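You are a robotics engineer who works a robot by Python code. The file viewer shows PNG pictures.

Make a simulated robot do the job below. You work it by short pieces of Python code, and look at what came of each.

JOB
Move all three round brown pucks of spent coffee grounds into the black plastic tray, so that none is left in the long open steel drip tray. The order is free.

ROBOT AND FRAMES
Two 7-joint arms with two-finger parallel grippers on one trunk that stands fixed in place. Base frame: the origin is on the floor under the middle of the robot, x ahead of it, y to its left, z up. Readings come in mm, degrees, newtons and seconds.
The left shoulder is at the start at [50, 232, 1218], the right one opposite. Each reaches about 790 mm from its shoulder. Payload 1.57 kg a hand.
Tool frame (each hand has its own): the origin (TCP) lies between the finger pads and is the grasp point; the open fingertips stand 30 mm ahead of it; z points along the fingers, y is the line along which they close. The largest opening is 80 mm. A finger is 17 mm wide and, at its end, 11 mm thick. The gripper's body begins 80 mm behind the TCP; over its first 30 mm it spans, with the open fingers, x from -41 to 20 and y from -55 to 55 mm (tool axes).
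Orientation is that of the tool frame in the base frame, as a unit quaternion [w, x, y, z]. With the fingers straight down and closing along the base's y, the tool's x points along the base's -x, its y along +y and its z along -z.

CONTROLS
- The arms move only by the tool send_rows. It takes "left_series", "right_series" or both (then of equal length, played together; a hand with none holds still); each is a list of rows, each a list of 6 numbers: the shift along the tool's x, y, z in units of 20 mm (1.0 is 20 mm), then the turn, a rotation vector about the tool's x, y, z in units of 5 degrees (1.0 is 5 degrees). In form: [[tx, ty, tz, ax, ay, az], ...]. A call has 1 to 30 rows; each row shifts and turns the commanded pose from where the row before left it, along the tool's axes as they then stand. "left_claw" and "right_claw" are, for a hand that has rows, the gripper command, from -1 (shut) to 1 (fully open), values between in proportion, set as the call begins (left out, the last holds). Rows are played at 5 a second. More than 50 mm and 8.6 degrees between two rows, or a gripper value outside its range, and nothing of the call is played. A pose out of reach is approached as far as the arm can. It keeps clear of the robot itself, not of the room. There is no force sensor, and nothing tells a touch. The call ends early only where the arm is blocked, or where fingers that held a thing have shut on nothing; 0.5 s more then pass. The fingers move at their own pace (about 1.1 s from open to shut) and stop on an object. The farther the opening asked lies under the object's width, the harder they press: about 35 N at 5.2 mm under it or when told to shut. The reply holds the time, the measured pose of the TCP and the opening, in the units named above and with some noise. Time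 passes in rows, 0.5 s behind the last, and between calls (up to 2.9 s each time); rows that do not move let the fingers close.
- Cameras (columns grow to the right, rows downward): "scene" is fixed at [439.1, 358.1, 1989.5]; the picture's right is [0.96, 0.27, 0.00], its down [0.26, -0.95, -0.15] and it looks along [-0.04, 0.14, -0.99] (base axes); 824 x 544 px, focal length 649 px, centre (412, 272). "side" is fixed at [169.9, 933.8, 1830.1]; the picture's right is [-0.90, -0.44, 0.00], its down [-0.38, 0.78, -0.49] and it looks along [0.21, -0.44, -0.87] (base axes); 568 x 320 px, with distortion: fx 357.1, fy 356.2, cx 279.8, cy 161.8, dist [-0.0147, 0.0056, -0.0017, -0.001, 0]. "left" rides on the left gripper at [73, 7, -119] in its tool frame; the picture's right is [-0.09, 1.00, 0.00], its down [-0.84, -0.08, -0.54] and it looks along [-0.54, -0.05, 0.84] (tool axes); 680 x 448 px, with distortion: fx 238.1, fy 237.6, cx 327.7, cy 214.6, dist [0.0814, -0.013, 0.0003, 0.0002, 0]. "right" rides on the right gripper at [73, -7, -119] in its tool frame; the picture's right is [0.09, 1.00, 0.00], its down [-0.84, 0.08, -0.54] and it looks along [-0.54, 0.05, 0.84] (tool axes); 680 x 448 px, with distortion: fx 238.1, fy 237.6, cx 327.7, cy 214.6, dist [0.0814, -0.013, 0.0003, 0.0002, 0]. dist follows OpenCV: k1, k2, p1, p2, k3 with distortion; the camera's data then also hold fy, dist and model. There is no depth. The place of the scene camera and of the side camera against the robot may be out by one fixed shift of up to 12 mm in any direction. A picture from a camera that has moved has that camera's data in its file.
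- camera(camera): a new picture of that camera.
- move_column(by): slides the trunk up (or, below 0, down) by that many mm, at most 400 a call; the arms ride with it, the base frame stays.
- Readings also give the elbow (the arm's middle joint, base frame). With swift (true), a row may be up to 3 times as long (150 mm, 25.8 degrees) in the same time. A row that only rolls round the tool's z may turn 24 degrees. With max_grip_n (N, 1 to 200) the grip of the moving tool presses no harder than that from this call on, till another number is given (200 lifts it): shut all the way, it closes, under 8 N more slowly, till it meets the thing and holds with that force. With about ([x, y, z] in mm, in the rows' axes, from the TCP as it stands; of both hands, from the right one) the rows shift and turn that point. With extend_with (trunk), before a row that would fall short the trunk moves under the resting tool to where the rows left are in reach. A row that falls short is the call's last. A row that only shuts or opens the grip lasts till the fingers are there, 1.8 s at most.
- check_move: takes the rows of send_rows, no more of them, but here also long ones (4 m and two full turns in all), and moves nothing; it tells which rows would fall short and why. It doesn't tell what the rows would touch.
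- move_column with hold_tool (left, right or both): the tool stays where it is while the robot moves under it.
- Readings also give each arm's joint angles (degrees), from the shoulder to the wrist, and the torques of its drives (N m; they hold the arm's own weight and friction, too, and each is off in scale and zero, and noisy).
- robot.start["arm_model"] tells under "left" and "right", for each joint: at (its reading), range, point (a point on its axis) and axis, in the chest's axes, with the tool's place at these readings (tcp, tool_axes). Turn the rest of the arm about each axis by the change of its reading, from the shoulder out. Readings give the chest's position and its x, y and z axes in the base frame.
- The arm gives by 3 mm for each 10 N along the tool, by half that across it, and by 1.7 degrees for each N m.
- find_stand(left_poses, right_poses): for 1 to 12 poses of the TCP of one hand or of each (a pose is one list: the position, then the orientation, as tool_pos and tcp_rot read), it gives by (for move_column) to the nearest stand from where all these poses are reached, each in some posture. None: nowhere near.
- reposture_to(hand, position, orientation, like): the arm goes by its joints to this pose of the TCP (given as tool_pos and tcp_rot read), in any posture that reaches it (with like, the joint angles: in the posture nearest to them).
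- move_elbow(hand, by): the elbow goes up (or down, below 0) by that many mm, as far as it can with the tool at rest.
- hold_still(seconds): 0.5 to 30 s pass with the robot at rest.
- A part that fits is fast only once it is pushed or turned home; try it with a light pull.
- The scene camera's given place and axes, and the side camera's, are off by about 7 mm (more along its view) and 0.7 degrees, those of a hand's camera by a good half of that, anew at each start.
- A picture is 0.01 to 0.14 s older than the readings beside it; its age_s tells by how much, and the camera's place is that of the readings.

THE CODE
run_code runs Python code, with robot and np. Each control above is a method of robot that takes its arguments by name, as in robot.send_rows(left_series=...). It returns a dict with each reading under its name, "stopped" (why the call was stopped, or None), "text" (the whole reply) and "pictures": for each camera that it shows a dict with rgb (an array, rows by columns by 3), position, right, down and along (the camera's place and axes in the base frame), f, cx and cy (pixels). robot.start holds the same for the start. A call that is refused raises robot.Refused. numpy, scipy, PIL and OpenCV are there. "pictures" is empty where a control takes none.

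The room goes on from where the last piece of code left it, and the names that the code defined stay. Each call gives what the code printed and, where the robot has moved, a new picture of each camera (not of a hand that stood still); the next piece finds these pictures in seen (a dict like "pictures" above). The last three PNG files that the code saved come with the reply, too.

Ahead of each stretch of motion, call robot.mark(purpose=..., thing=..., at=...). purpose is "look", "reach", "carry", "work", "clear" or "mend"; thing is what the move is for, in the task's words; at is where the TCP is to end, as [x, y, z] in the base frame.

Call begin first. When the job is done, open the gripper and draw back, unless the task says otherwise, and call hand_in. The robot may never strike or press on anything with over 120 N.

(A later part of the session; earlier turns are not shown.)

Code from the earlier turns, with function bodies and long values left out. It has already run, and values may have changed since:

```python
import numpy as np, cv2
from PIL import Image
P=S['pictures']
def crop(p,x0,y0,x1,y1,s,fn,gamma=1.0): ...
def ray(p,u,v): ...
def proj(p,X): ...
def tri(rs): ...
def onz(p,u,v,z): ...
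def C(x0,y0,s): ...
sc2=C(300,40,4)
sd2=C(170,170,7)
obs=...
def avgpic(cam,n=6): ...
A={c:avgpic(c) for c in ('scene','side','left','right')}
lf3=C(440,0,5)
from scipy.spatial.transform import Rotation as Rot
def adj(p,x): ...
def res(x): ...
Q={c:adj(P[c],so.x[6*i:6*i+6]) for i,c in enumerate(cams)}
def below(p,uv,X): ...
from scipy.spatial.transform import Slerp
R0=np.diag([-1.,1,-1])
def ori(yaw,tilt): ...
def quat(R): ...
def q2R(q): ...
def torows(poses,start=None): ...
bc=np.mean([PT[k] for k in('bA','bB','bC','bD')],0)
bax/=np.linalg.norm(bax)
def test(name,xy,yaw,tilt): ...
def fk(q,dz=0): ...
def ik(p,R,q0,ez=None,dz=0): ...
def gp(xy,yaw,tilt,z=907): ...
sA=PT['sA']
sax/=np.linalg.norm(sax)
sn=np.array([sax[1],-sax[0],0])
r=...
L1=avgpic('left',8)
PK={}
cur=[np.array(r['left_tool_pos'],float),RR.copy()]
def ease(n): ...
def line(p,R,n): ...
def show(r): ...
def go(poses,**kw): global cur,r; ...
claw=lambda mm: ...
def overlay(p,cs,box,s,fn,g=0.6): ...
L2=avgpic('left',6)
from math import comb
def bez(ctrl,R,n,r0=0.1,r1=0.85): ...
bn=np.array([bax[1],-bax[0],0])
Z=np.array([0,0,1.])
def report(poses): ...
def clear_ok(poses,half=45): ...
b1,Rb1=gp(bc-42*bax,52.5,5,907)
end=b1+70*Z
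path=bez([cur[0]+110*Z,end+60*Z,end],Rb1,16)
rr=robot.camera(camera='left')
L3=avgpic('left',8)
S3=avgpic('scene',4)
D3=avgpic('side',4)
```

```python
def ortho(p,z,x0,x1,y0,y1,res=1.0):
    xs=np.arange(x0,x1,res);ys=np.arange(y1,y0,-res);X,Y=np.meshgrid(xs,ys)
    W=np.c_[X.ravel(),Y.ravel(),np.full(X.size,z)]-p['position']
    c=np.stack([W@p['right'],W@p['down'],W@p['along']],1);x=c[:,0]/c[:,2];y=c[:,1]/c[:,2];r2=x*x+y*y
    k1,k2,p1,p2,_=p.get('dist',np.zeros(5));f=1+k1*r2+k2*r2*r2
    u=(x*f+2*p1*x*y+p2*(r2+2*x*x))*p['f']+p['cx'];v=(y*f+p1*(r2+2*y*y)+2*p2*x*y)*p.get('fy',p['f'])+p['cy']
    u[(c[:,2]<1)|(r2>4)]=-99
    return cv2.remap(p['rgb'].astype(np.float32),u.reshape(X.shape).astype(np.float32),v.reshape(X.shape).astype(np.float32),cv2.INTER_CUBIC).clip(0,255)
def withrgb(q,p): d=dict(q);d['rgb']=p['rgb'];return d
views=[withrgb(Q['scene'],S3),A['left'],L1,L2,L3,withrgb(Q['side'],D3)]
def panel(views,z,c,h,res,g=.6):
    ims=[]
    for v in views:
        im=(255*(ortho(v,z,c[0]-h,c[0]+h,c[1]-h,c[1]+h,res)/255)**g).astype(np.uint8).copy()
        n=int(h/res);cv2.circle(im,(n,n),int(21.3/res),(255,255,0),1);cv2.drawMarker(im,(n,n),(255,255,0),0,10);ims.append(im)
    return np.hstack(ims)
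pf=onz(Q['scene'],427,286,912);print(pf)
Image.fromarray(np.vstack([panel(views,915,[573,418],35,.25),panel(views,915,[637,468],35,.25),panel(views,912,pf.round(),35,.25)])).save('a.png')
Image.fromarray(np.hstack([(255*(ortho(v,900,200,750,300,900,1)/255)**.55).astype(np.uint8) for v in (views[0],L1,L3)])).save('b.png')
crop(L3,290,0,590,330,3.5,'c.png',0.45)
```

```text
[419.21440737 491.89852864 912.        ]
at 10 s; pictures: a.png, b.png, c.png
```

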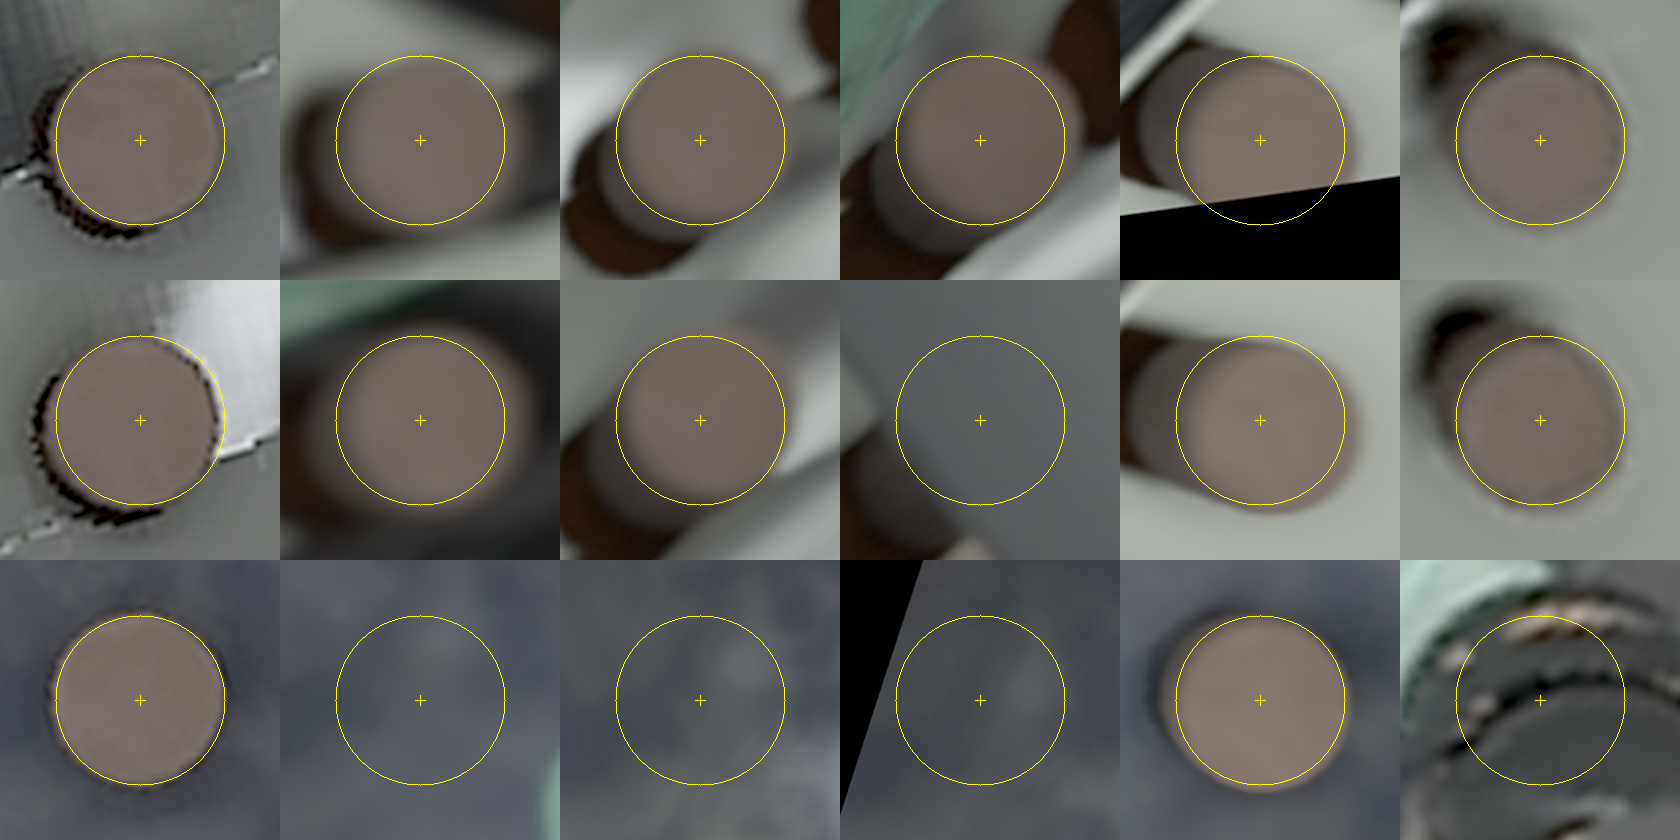

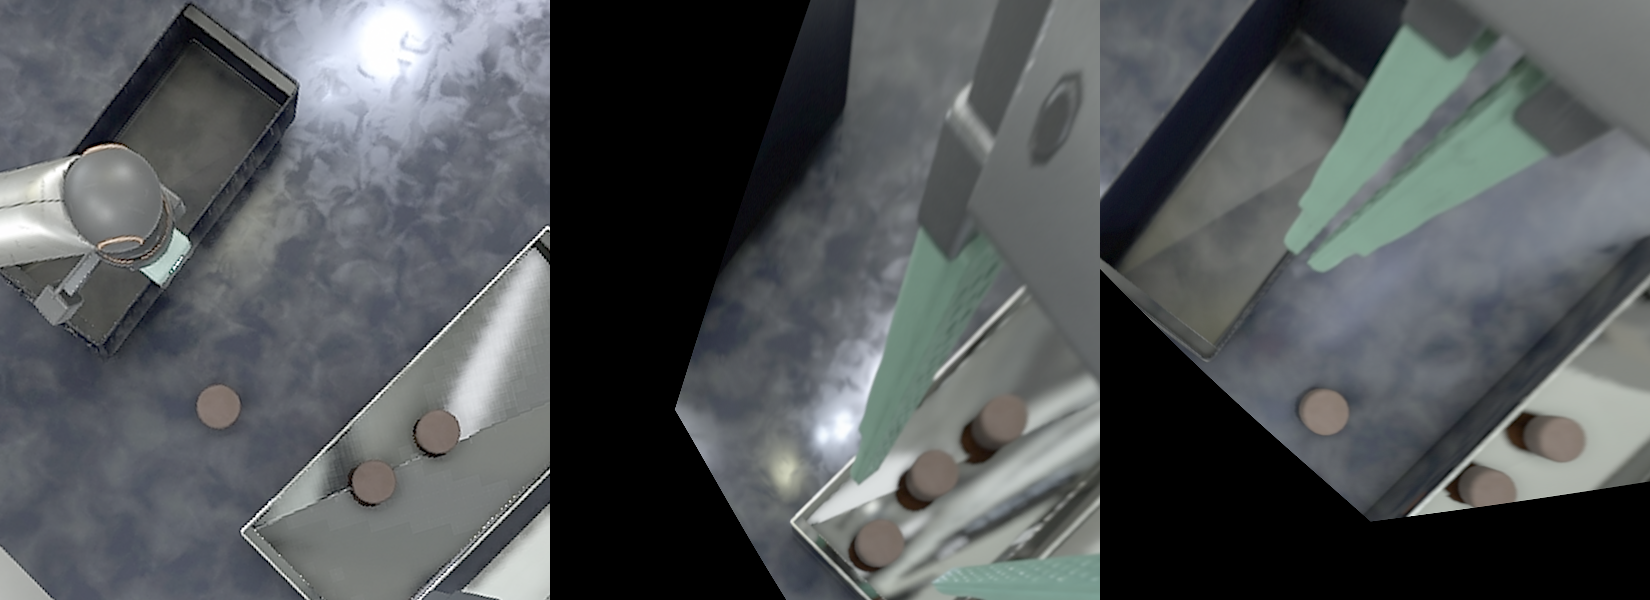

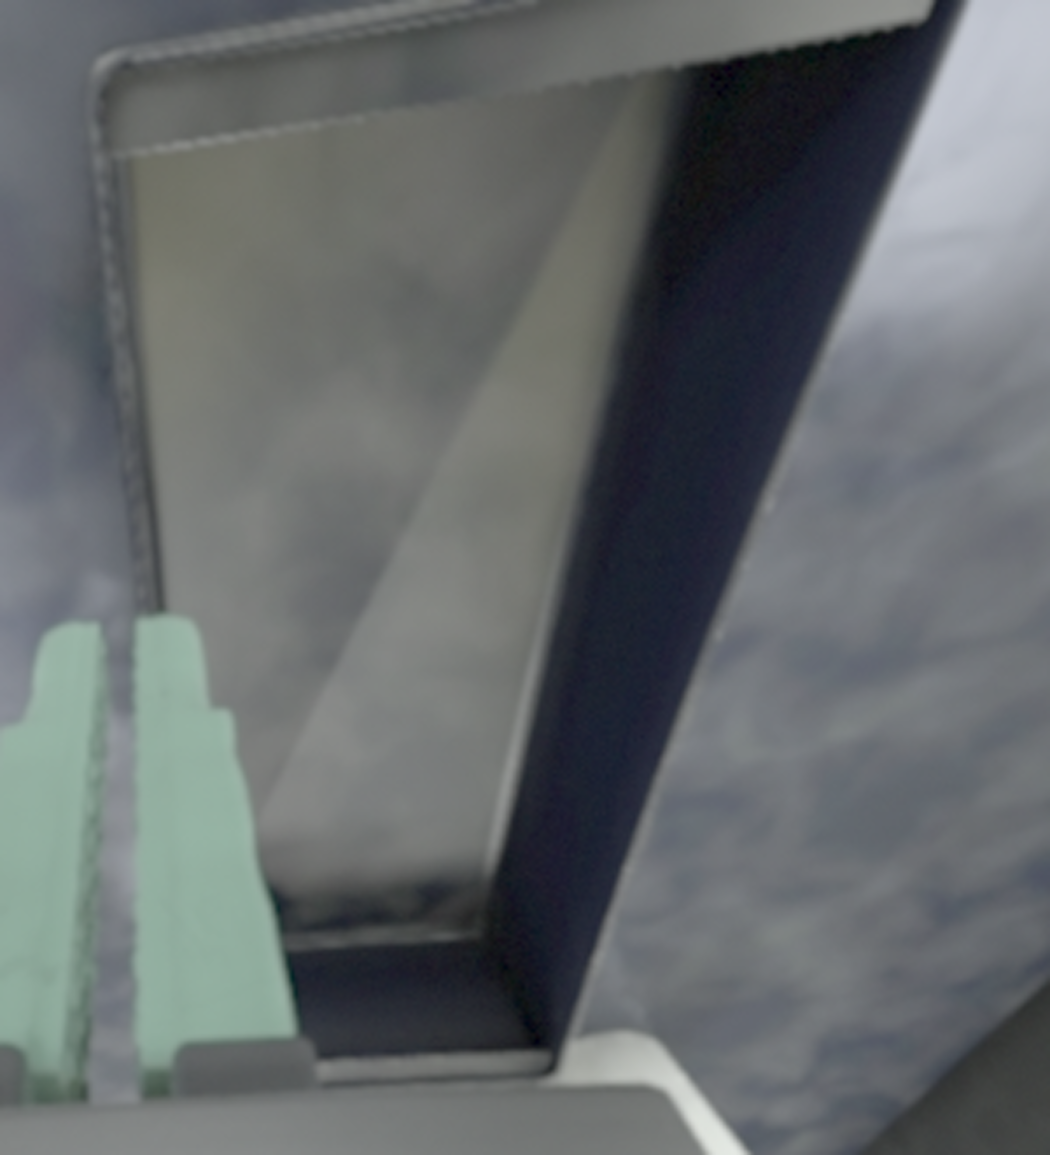

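```python
cur=[np.array(r['left_tool_pos'],float),q2R(r['left_tcp_rot'])]
def go(poses,**kw):
    global cur,r
    r=robot.send_rows(left_series=torows(poses),**kw)
    cur=[poses[-1][0].copy(),poses[-1][1].copy()] if not r['stopped'] else [np.array(r['left_tool_pos'],float),q2R(r['left_tcp_rot'])]
    show(r);return r
pf=np.array([419.4,491.3,912])
gf,Rf=gp(pf,51.5,0,901.5)
end=gf+28*Z
path=bez([cur[0]+(end-cur[0])*[.6,.6,0],end+55*Z,end],Rf,9)
if report(path):
    robot.mark(purpose='mend',thing='first puck, fallen on the counter',at=gf.tolist())
    go(path,left_claw=claw(60),max_grip_n=20)
    L4=avgpic('left',6)
    Image.fromarray(panel([views[0],L3,L4],912,pf,35,.15)).save('a.png')
```

```text
step   6 tipz 1006 | steel a  114 n -219 | black a  -69 n   74 | wrist n -217 z 1245
step  15 tipz 1005 | steel a  109 n -205 | black a  -76 n   88 | wrist n -202 z 1244
step  22 tipz 1003 | steel a  101 n -184 | black a  -86 n  108 | wrist n -182 z 1242
step  26 tipz  998 | steel a   92 n -159 | black a  -99 n  131 | wrist n -158 z 1237
step  28 tipz  987 | steel a   83 n -135 | black a -111 n  154 | wrist n -134 z 1227
step  26 tipz  970 | steel a   76 n -115 | black a -120 n  172 | wrist n -115 z 1210
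step  22 tipz  950 | steel a   72 n -106 | black a -125 n  181 | wrist n -106 z 1190
step  15 tipz  935 | steel a   71 n -103 | black a -127 n  184 | wrist n -103 z 1175
step   6 tipz  930 | steel a   71 n -103 | black a -127 n  184 | wrist n -103 z 1170
every row is in reach
stopped None t 12.5 pos [417.6, 492.1, 960.2] cmd [419.4 491.3 959.5] rot err [-0.26 -0.25  0.06] open 59.8
 q [57.0, 74.8, -57.6, 85.4, 81.6, -89.8, 59.8] tq [6.29, 3.98, 8.61, 0.22, 0.07, -0.12, -0.02] elbow [135.2, 513.7, 1174.2] chest [-0.2, 0.2, 1216.9]
at 13 s; pictures: scene, left, side, a.png
```

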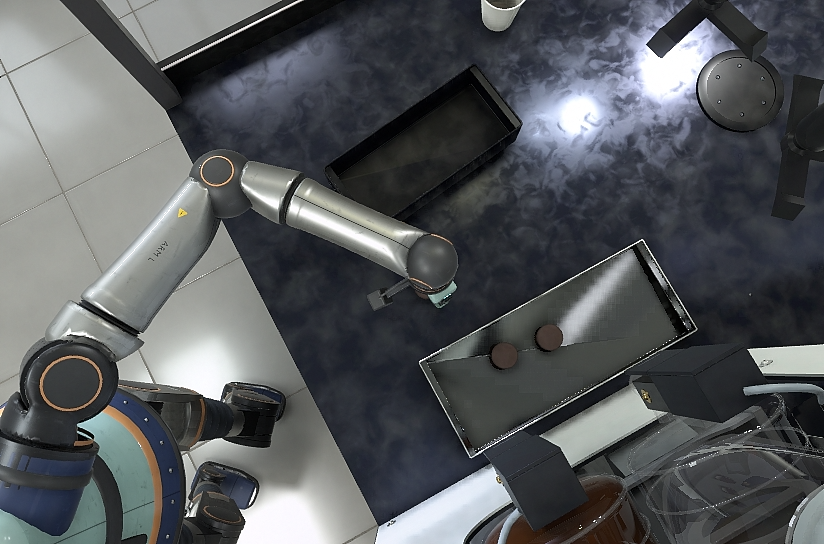

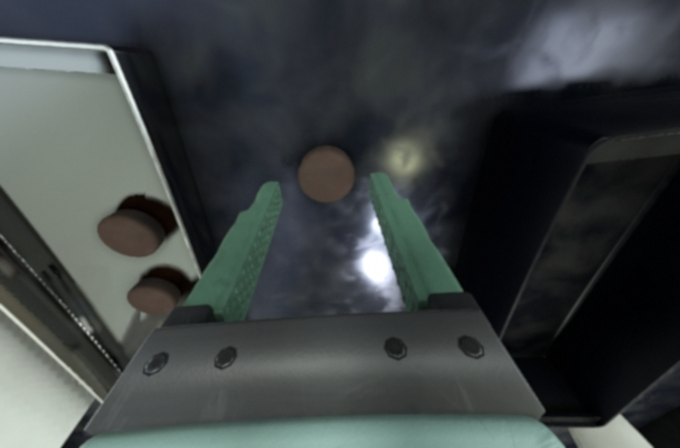

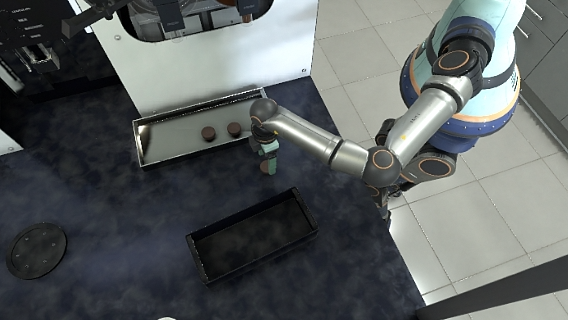

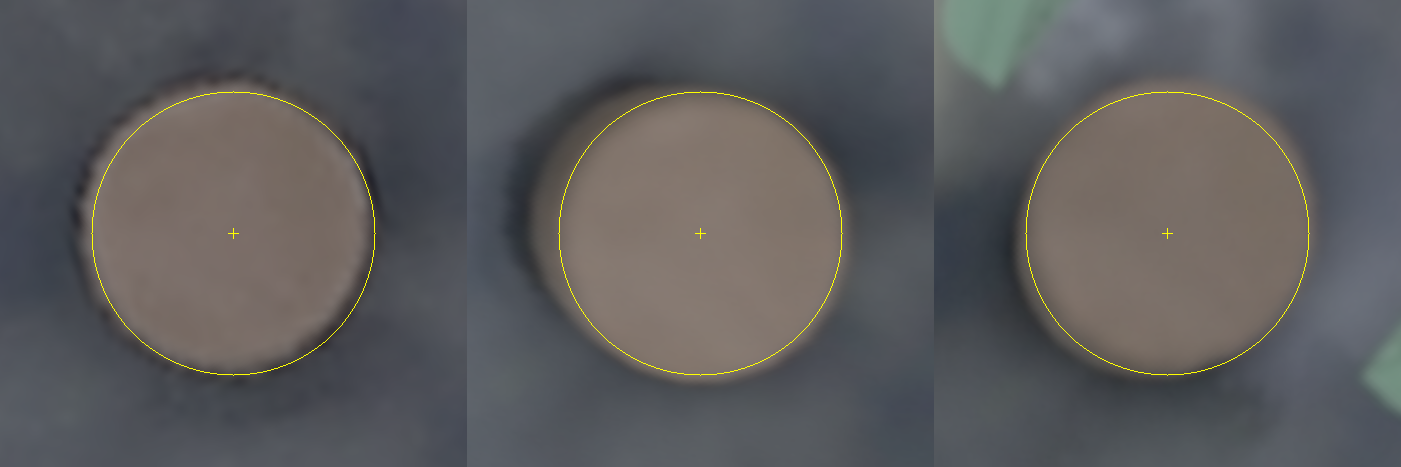

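```python
gf=np.array([421.3,491.7,931.5])
robot.mark(purpose='mend',thing='first puck, fallen on the counter',at=gf.tolist())
go(line(gf,Rf,3))
go([tuple(cur)],left_claw=-1,max_grip_n=20)
L5=avgpic('left',6)
def toolover(p,box=(265,145,390,245),s=7,g=.6):
    x0,y0,x1,y1=box
    im=(255*(p['rgb'][y0:y1,x0:x1]/255.)**g).astype(np.uint8);im=cv2.resize(im,None,fx=s,fy=s,interpolation=cv2.INTER_CUBIC)
    T=dict(P['left']);T['position']=np.array([73.4,7.3,-118.4])
    for k in('right','down','along'):T[k]=R0.T@P['left'][k]
    a=np.linspace(0,2*np.pi,30)
    pts=np.vstack([np.c_[21.5*np.cos(a),21.5*np.sin(a),0*a+19],[[x,y,z] for x in(-8.5,0,8.5) for y in(-21,21) for z in (30,)]])
    for i,u in enumerate((proj(T,pts)-[x0,y0]+.5)*s-.5): cv2.circle(im,(int(round(u[0])),int(round(u[1]))),2,(255,255,0) if i<30 else (255,0,0),-1)
    return im
Image.fromarray(np.hstack([toolover(L2),toolover(L5)])).save('a.png')
```

```text
stopped None t 13.4 pos [420.8, 491.5, 930.2] cmd [421.3 491.7 931.5] rot err [-0.21 -0.1   0.06] open 59.8
 q [54.1, 73.4, -58.7, 83.6, 80.6, -85.7, 59.3] tq [5.93, 4.71, 8.29, 0.62, 0.06, -0.01, 0.06] elbow [137.3, 508.3, 1165.5] chest [-0.1, 0.2, 1216.9]
stopped None t 14.8 pos [420.8, 491.5, 930.4] cmd [421.3 491.7 931.5] rot err [-0.16 -0.2   0.06] open 41.9
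 q [54.1, 73.4, -58.6, 83.6, 80.6, -85.7, 59.3] tq [6.09, 4.61, 8.14, 0.61, 0.1, -0.09, 0.03] elbow [137.3, 508.3, 1165.5] chest [-0.2, 0.2, 1216.9]
at 15 s; pictures: scene, left, side, a.png
```

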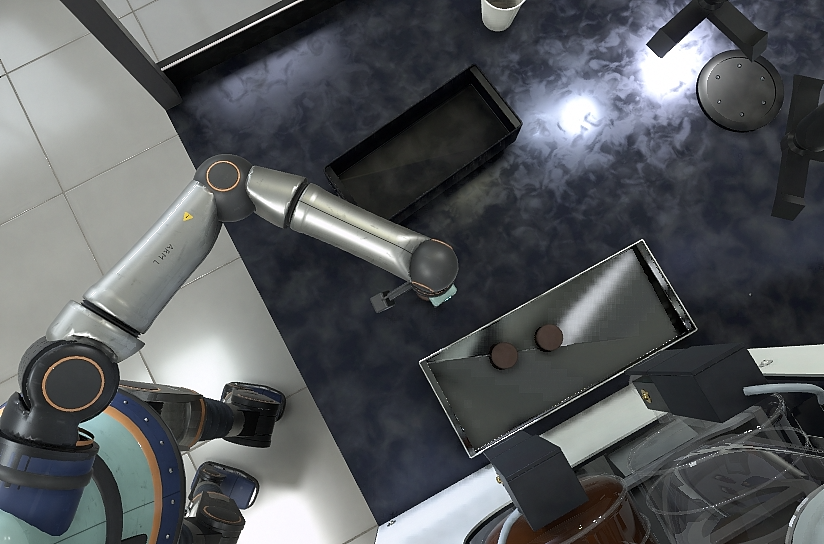

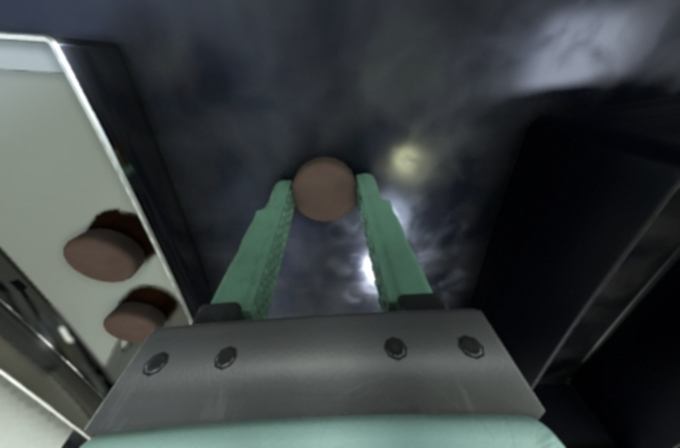

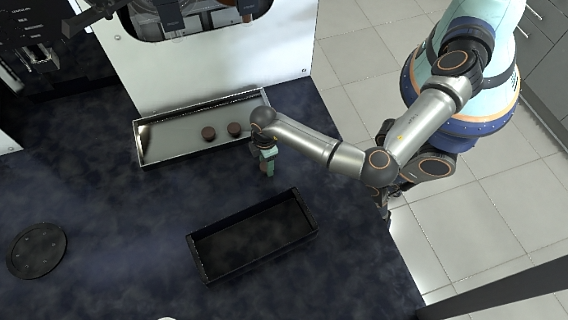

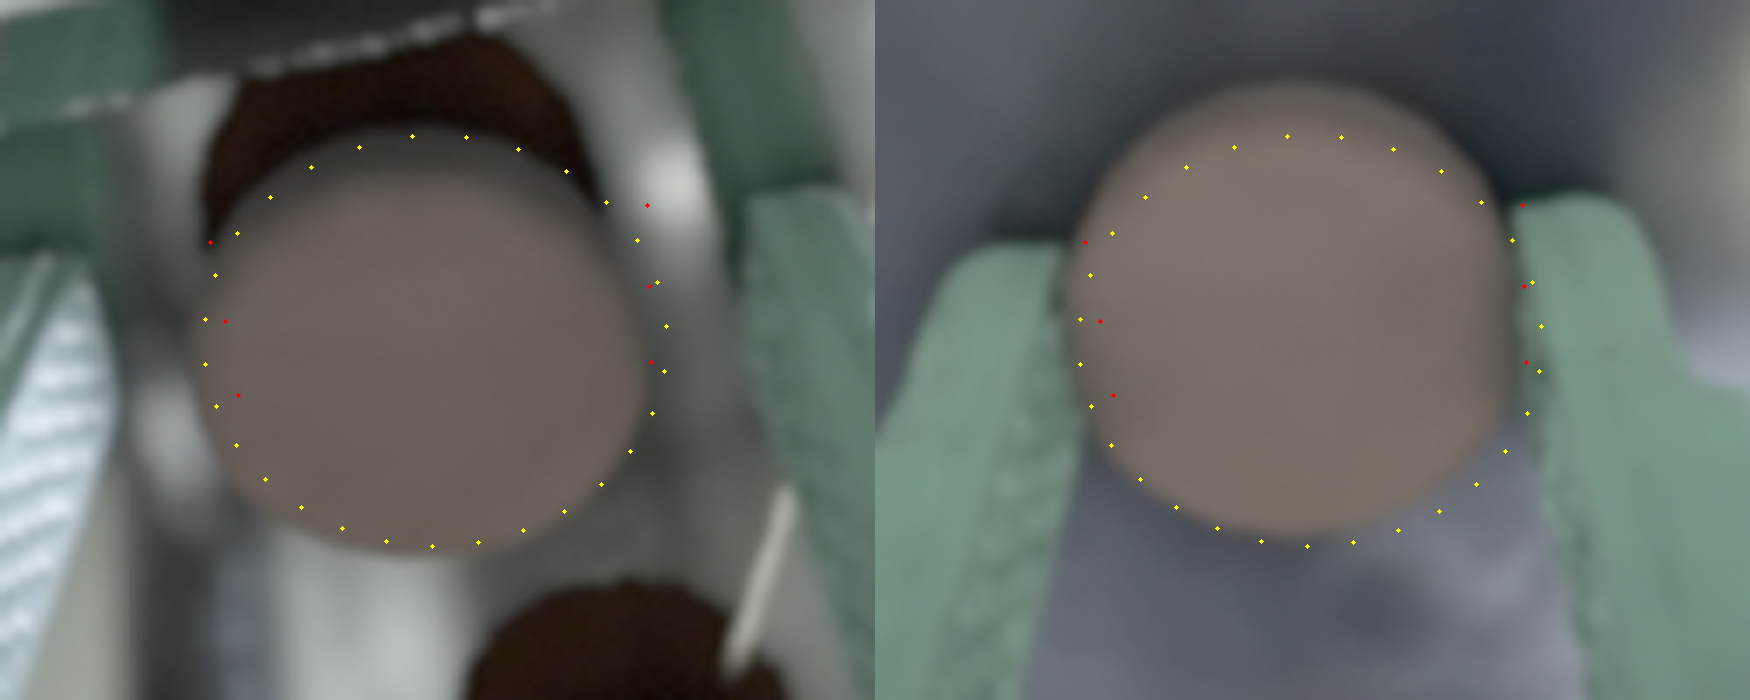

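```python
b1,Rb1=gp(bc-55*bax,52.5,0,907)
robot.mark(purpose='carry',thing='first puck into the black plastic tray',at=b1.tolist())
go(line(cur[0]+35*Z,Rf,4))
L6=avgpic('left',6)
Image.fromarray(np.hstack([toolover(L5),toolover(L6)])).save('a.png')
l3=C(290,0,3.5)
print(tri([ray(L3,*l3(485,938)),ray(Q['scene'],*sc2(683,177)),ray(Q['left'],*lf3(1103,542))]))
print(tri([ray(L3,*l3(97,55))]+[ray(Q[c],*uv) for c,uv in obs['bB'].items()]),tri([ray(L3,*l3(560,1075))]+[ray(Q[c],*uv) for c,uv in obs['bD'].items()]))
for z in(902,905,908,911):
    print(z,[round((onz(L3,*l3(*uv),z)-bc)@bn,1) for uv in((690,70),(555,610),(497,880))],[round((onz(Q['scene'],*sc2(*uv),z)-bc)@bn,1) for uv in((152,542),(683,177))],[round((onz(Q['side'],*sd2(*uv),z)-bc)@bn,1) for uv in((172,505),(868,193))])
```

```text
stopped None t 16.0 pos [421.7, 489.9, 966.2] cmd [421.3 491.7 966.5] rot err [-0.16 -0.2   0.06] open 41.9
 q [57.2, 74.3, -56.5, 85.2, 81.3, -91.0, 59.8] tq [6.36, 4.4, 8.62, 0.43, 0.13, -0.13, 0.02] elbow [132.5, 510.5, 1174.1] chest [-0.2, 0.2, 1216.9]
(array([391.92081184, 855.25069808, 911.48759172]), [2.1, 1.1, 1.7])
(array([307.57408668, 542.17133518, 968.83426342]), [3.2, 0.6, 1.6, 2.1]) (array([390.3677762 , 863.66415102, 971.95525824]), [1.9, 2.4, 0.8])
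902 [np.float64(-64.2), np.float64(-64.5), np.float64(-65.9)] [np.float64(-63.4), np.float64(-61.1)] [np.float64(66.2), np.float64(61.9)]
905 [np.float64(-62.7), np.float64(-63.0), np.float64(-64.4)] [np.float64(-62.5), np.float64(-60.2)] [np.float64(65.0), np.float64(60.8)]
908 [np.float64(-61.1), np.float64(-61.5), np.float64(-62.8)] [np.float64(-61.5), np.float64(-59.2)] [np.float64(63.9), np.float64(59.7)]
911 [np.float64(-59.6), np.float64(-60.0), np.float64(-61.3)] [np.float64(-60.6), np.float64(-58.3)] [np.float64(62.8), np.float64(58.5)]
at 16 s; pictures: scene, left, side, a.png
```

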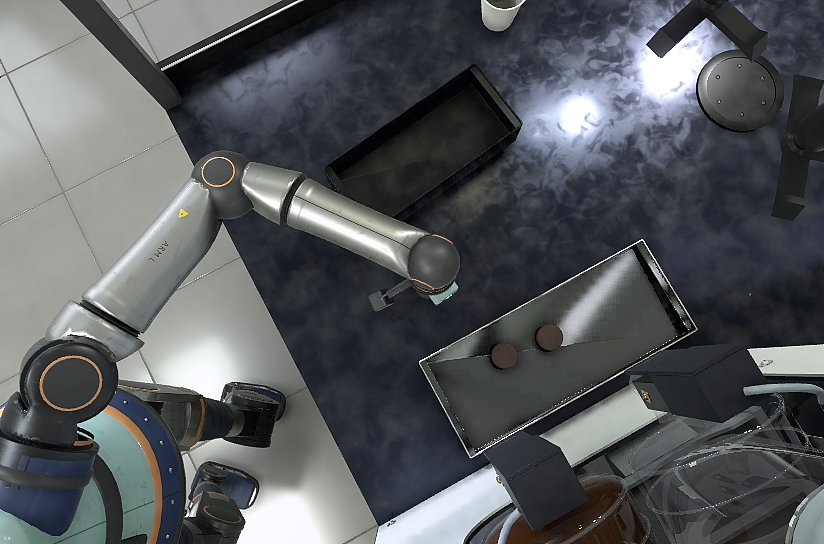

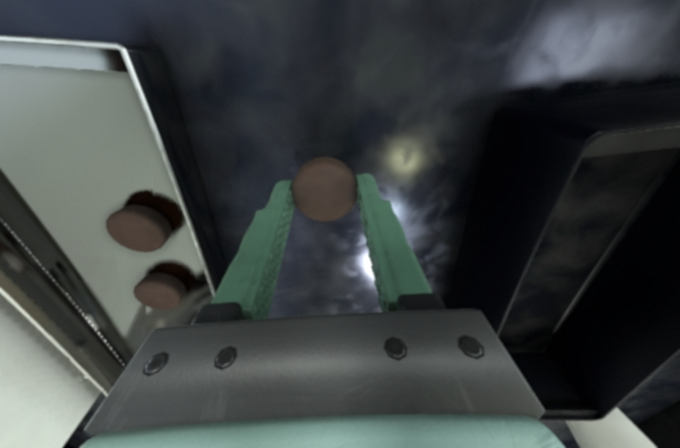

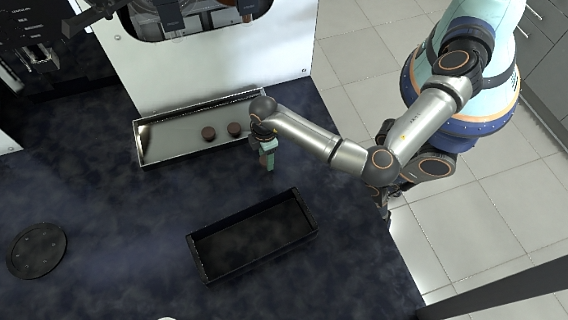

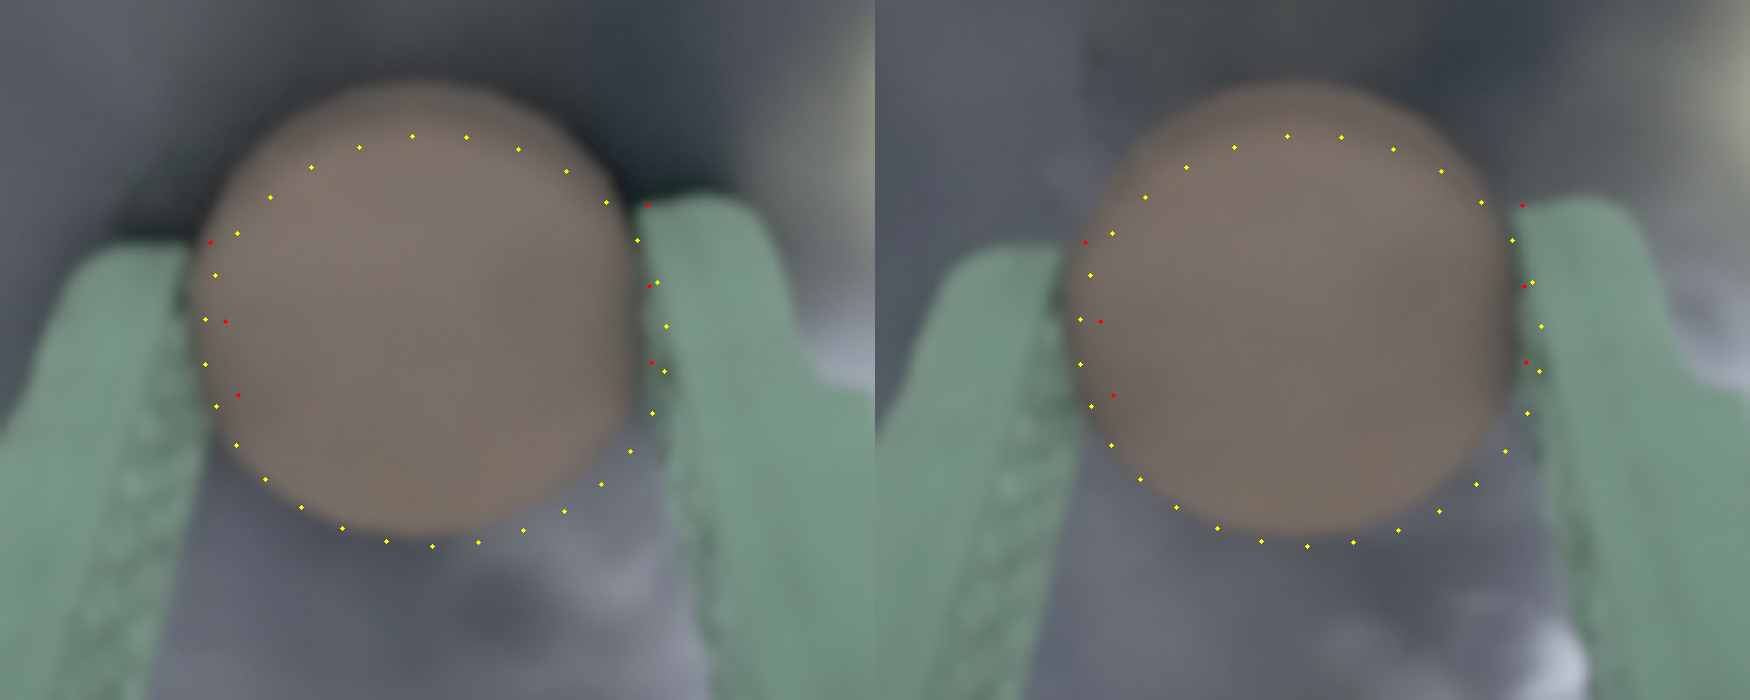

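```python
b1,Rb1=gp(bc-52*bax,52.5,0,908.5)
top=lambda p,z:np.r_[p[:2],z]
path=bez([top(cur[0],1040),top(b1,1075),top(b1,1030),b1],Rb1,17)
if report(path) and clear_ok(path,40):
    robot.mark(purpose='carry',thing='first puck into the black plastic tray',at=b1.tolist())
    go(path)
    L7=avgpic('left',6)
    Image.fromarray(np.hstack([toolover(L6),toolover(L7)])).save('a.png')
```

```text
step   3 tipz  940 | steel a   73 n -102 | black a -125 n  185 | wrist n -102 z 1180
step   9 tipz  948 | steel a   73 n -104 | black a -125 n  184 | wrist n -104 z 1188
step  13 tipz  960 | steel a   75 n -110 | black a -122 n  178 | wrist n -110 z 1200
step  17 tipz  973 | steel a   78 n -121 | black a -118 n  167 | wrist n -121 z 1213
step  21 tipz  985 | steel a   82 n -137 | black a -112 n  151 | wrist n -137 z 1225
step  23 tipz  996 | steel a   87 n -158 | black a -104 n  132 | wrist n -158 z 1236
step  25 tipz 1004 | steel a   93 n -181 | black a  -95 n  110 | wrist n -181 z 1244
step  26 tipz 1009 | steel a   99 n -206 | black a  -86 n   85 | wrist n -206 z 1249
step  27 tipz 1010 | steel a  105 n -232 | black a  -76 n   60 | wrist n -232 z 1250
step  26 tipz 1005 | steel a  112 n -257 | black a  -66 n   36 | wrist n -257 z 1245
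step  25 tipz  992 | steel a  117 n -278 | black a  -59 n   17 | wrist n -278 z 1232
step  23 tipz  971 | steel a  120 n -289 | black a  -54 n    6 | wrist n -289 z 1211
step  21 tipz  951 | steel a  121 n -294 | black a  -53 n    1 | wrist n -294 z 1191
step  18 tipz  934 | steel a  121 n -295 | black a  -52 n    0 | wrist n -295 z 1174
step  13 tipz  920 | steel a  121 n -295 | black a  -52 n    0 | wrist n -295 z 1160
step   9 tipz  912 | steel a  121 n -295 | black a  -52 n    0 | wrist n -295 z 1152
step   3 tipz  908 | steel a  121 n -295 | black a  -52 n    0 | wrist n -295 z 1148
every row is in reach
stopped None t 19.7 pos [318.2, 660.4, 939.0] cmd [318.7 662.5 938.5] rot err [-0.31 -0.15  0.04] open 41.9
 q [47.5, 89.0, -61.0, 65.4, 94.7, -77.4, 28.2] tq [3.44, 7.16, 7.46, -0.52, 0.1, 0.01, 0.04] elbow [71.5, 524.7, 1208.8] chest [-0.1, 0.3, 1216.9]
at 20 s; pictures: scene, left, side, a.png
```

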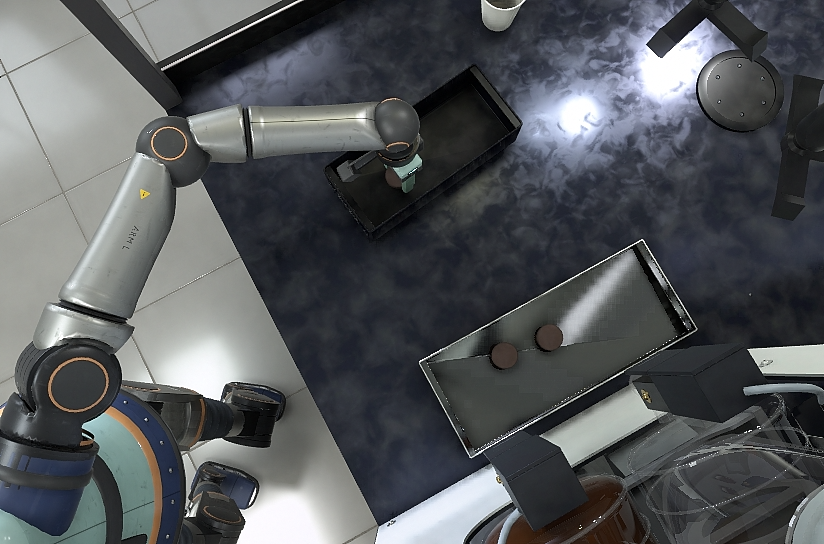

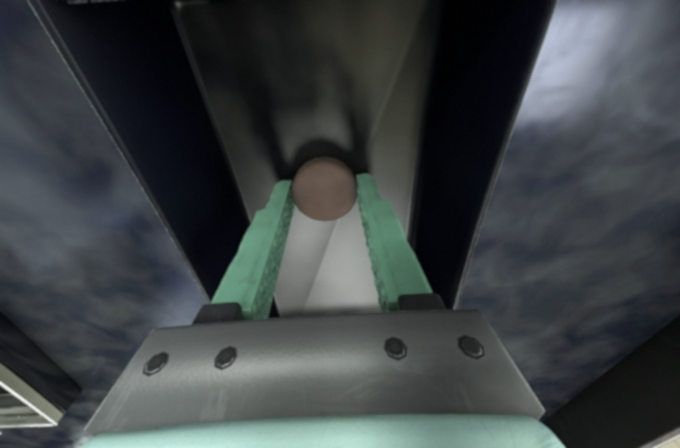

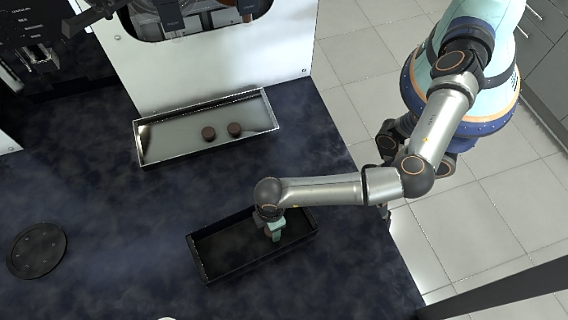

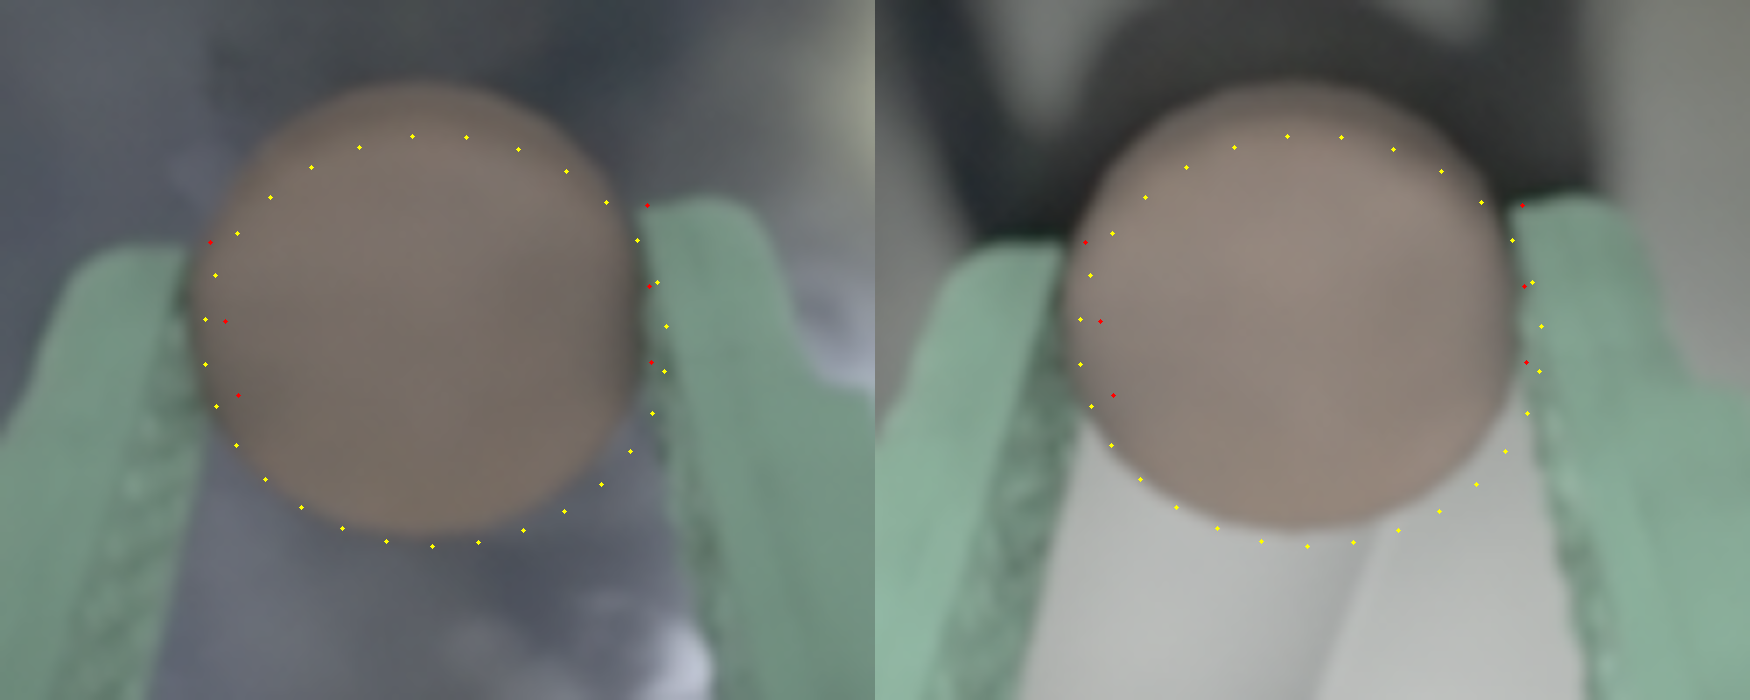

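```python
robot.mark(purpose='clear',thing='first puck in the black plastic tray',at=b1.tolist())
go([tuple(cur)],left_claw=claw(58))
L8=avgpic('left',6)
Image.fromarray(np.hstack([toolover(L7),toolover(L8)])).save('a.png')
vs=[views[0],L1,L3,L4,L5,L6]
Image.fromarray(np.vstack([panel(vs,916.5,[572.5,417.5],35,.25),panel(vs,916.5,[637,468],35,.25)])).save('b.png')
```

```text
stopped None t 20.5 pos [318.1, 660.6, 939.0] cmd [318.7 662.5 938.5] rot err [0.1  0.05 0.04] open 57.9
 q [47.5, 88.9, -61.0, 64.8, 95.3, -77.6, 27.6] tq [3.79, 6.69, 7.4, -0.7, 0.1, -0.08, 0.04] elbow [74.8, 524.9, 1207.5] chest [-0.2, 0.2, 1216.9]
at 21 s; pictures: scene, left, side, a.png, b.png
```

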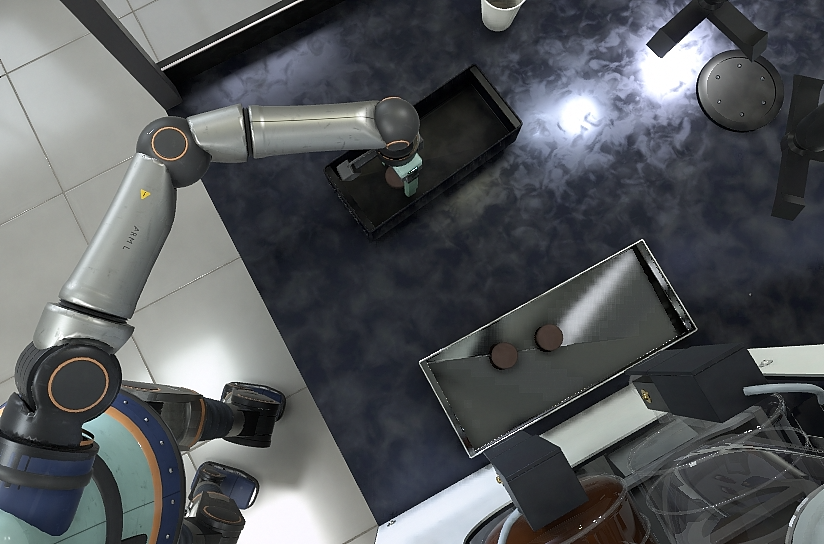

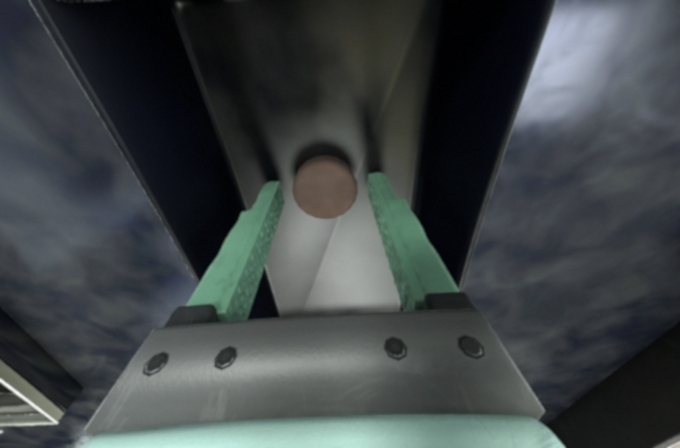

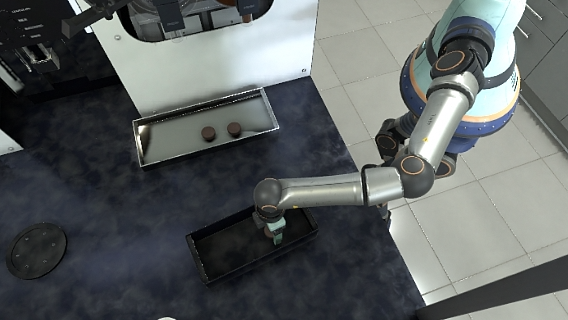

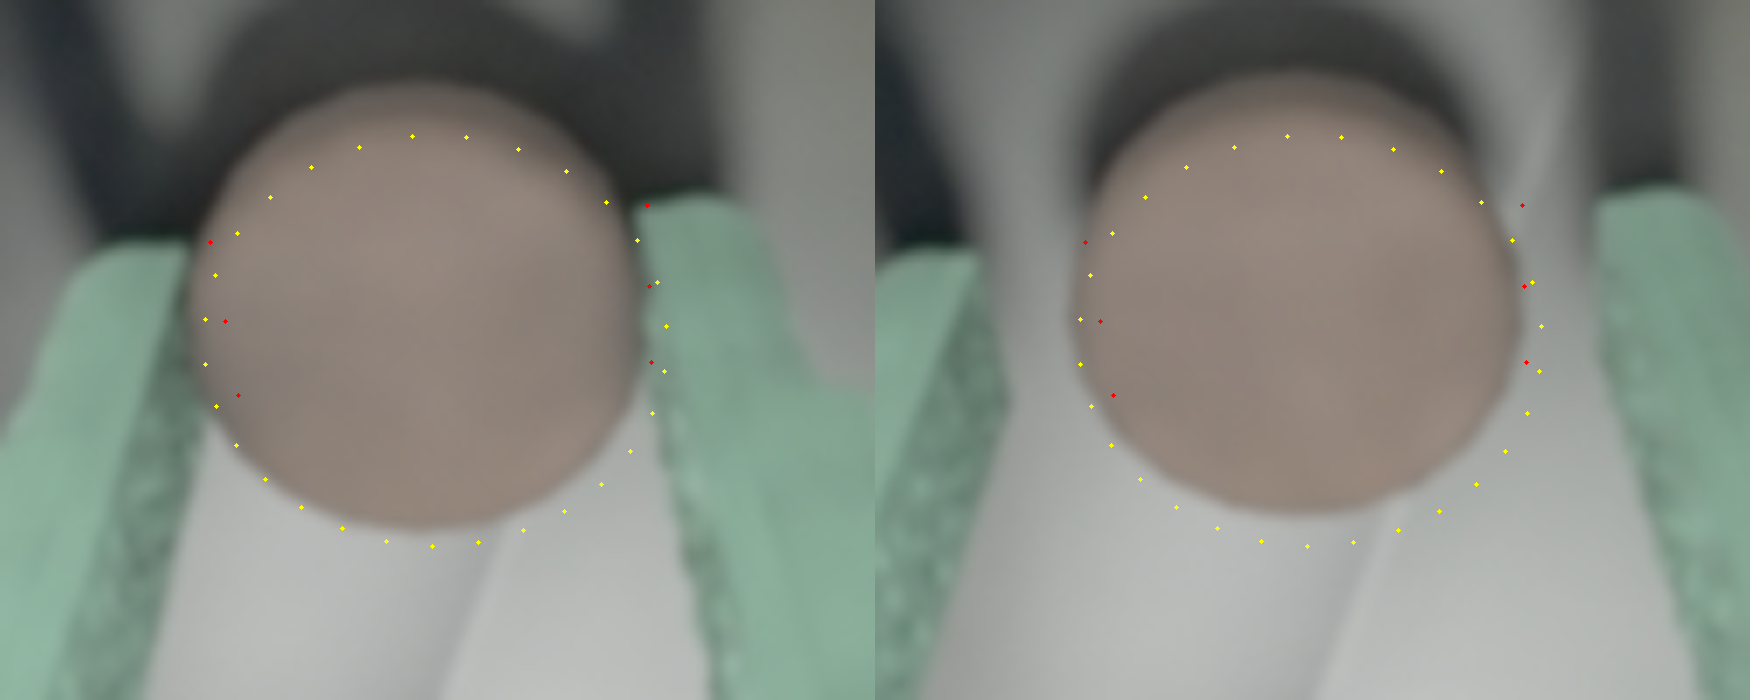

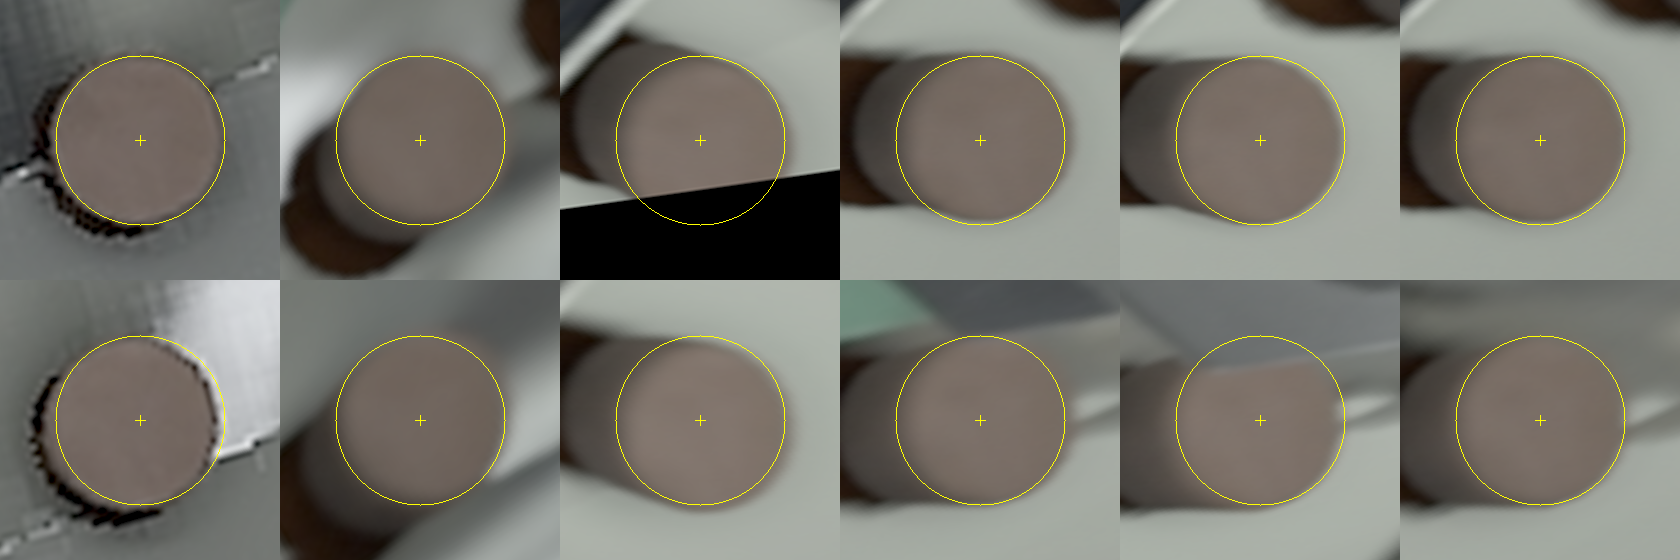

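```python
PK['p2']=np.array([572.6,417.5,916.5]);PK['p3']=np.array([637,468,916.5])
g2,R2=gp(PK['p2']+[1,0,0],42,3,906)
end=g2+32*Z
path=bez([top(cur[0],1075),top(cur[0],1085),top(end,1035),end],R2,19,0.22,0.85)
if report(path) and clear_ok(path,47):
    robot.mark(purpose='reach',thing='second puck of spent coffee grounds',at=g2.tolist())
    go(path)
    L9=avgpic('left',6)
    Image.fromarray(np.hstack([panel([L9],916.5,PK['p2'],35,.15),panel([L9],916.5,PK['p3'],35,.15)])).save('a.png')
```

```text
step   4 tipz  912 | steel a  121 n -295 | black a  -52 n    0 | wrist n -295 z 1152
step  11 tipz  923 | steel a  121 n -295 | black a  -52 n    0 | wrist n -295 z 1163
step  17 tipz  939 | steel a  121 n -295 | black a  -52 n    0 | wrist n -295 z 1179
step  22 tipz  961 | steel a  121 n -293 | black a  -52 n    2 | wrist n -293 z 1201
step  26 tipz  987 | steel a  121 n -287 | black a  -53 n    8 | wrist n -287 z 1227
step  30 tipz 1009 | steel a  122 n -268 | black a  -55 n   27 | wrist n -268 z 1249
step  33 tipz 1021 | steel a  122 n -238 | black a  -58 n   57 | wrist n -238 z 1261
step  35 tipz 1024 | steel a  123 n -203 | black a  -62 n   92 | wrist n -203 z 1264
step  36 tipz 1022 | steel a  124 n -167 | black a  -66 n  128 | wrist n -167 z 1262
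step  36 tipz 1018 | steel a  125 n -131 | black a  -70 n  163 | wrist n -131 z 1258
step  36 tipz 1011 | steel a  125 n  -95 | black a  -74 n  199 | wrist n  -95 z 1251
step  35 tipz 1003 | steel a  126 n  -61 | black a  -78 n  232 | wrist n  -62 z 1243
step  33 tipz  994 | steel a  127 n  -30 | black a  -81 n  264 | wrist n  -30 z 1234
step  30 tipz  985 | steel a  127 n   -2 | black a  -85 n  292 | wrist n   -2 z 1224
step  26 tipz  974 | steel a  128 n   23 | black a  -87 n  316 | wrist n   22 z 1214
step  22 tipz  963 | steel a  128 n   41 | black a  -89 n  334 | wrist n   41 z 1202
step  17 tipz  951 | steel a  128 n   53 | black a  -91 n  346 | wrist n   53 z 1191
step  10 tipz  942 | steel a  128 n   58 | black a  -91 n  351 | wrist n   57 z 1181
step   4 tipz  938 | steel a  128 n   58 | black a  -91 n  351 | wrist n   58 z 1178
every row is in reach
stopped None t 24.8 pos [570.8, 415.2, 966.4] cmd [572.4 416.4 968. ] rot err [-0.05 -0.09 -0.09] open 57.9
 q [72.8, 40.1, -59.0, 48.6, 64.8, -93.5, 45.8] tq [9.73, 1.82, 5.76, 1.66, 0.06, -0.01, 0.07] elbow [277.8, 407.8, 1158.2] chest [-1.5, 0.5, 1216.6]
at 25 s; pictures: scene, left, side, a.png
```

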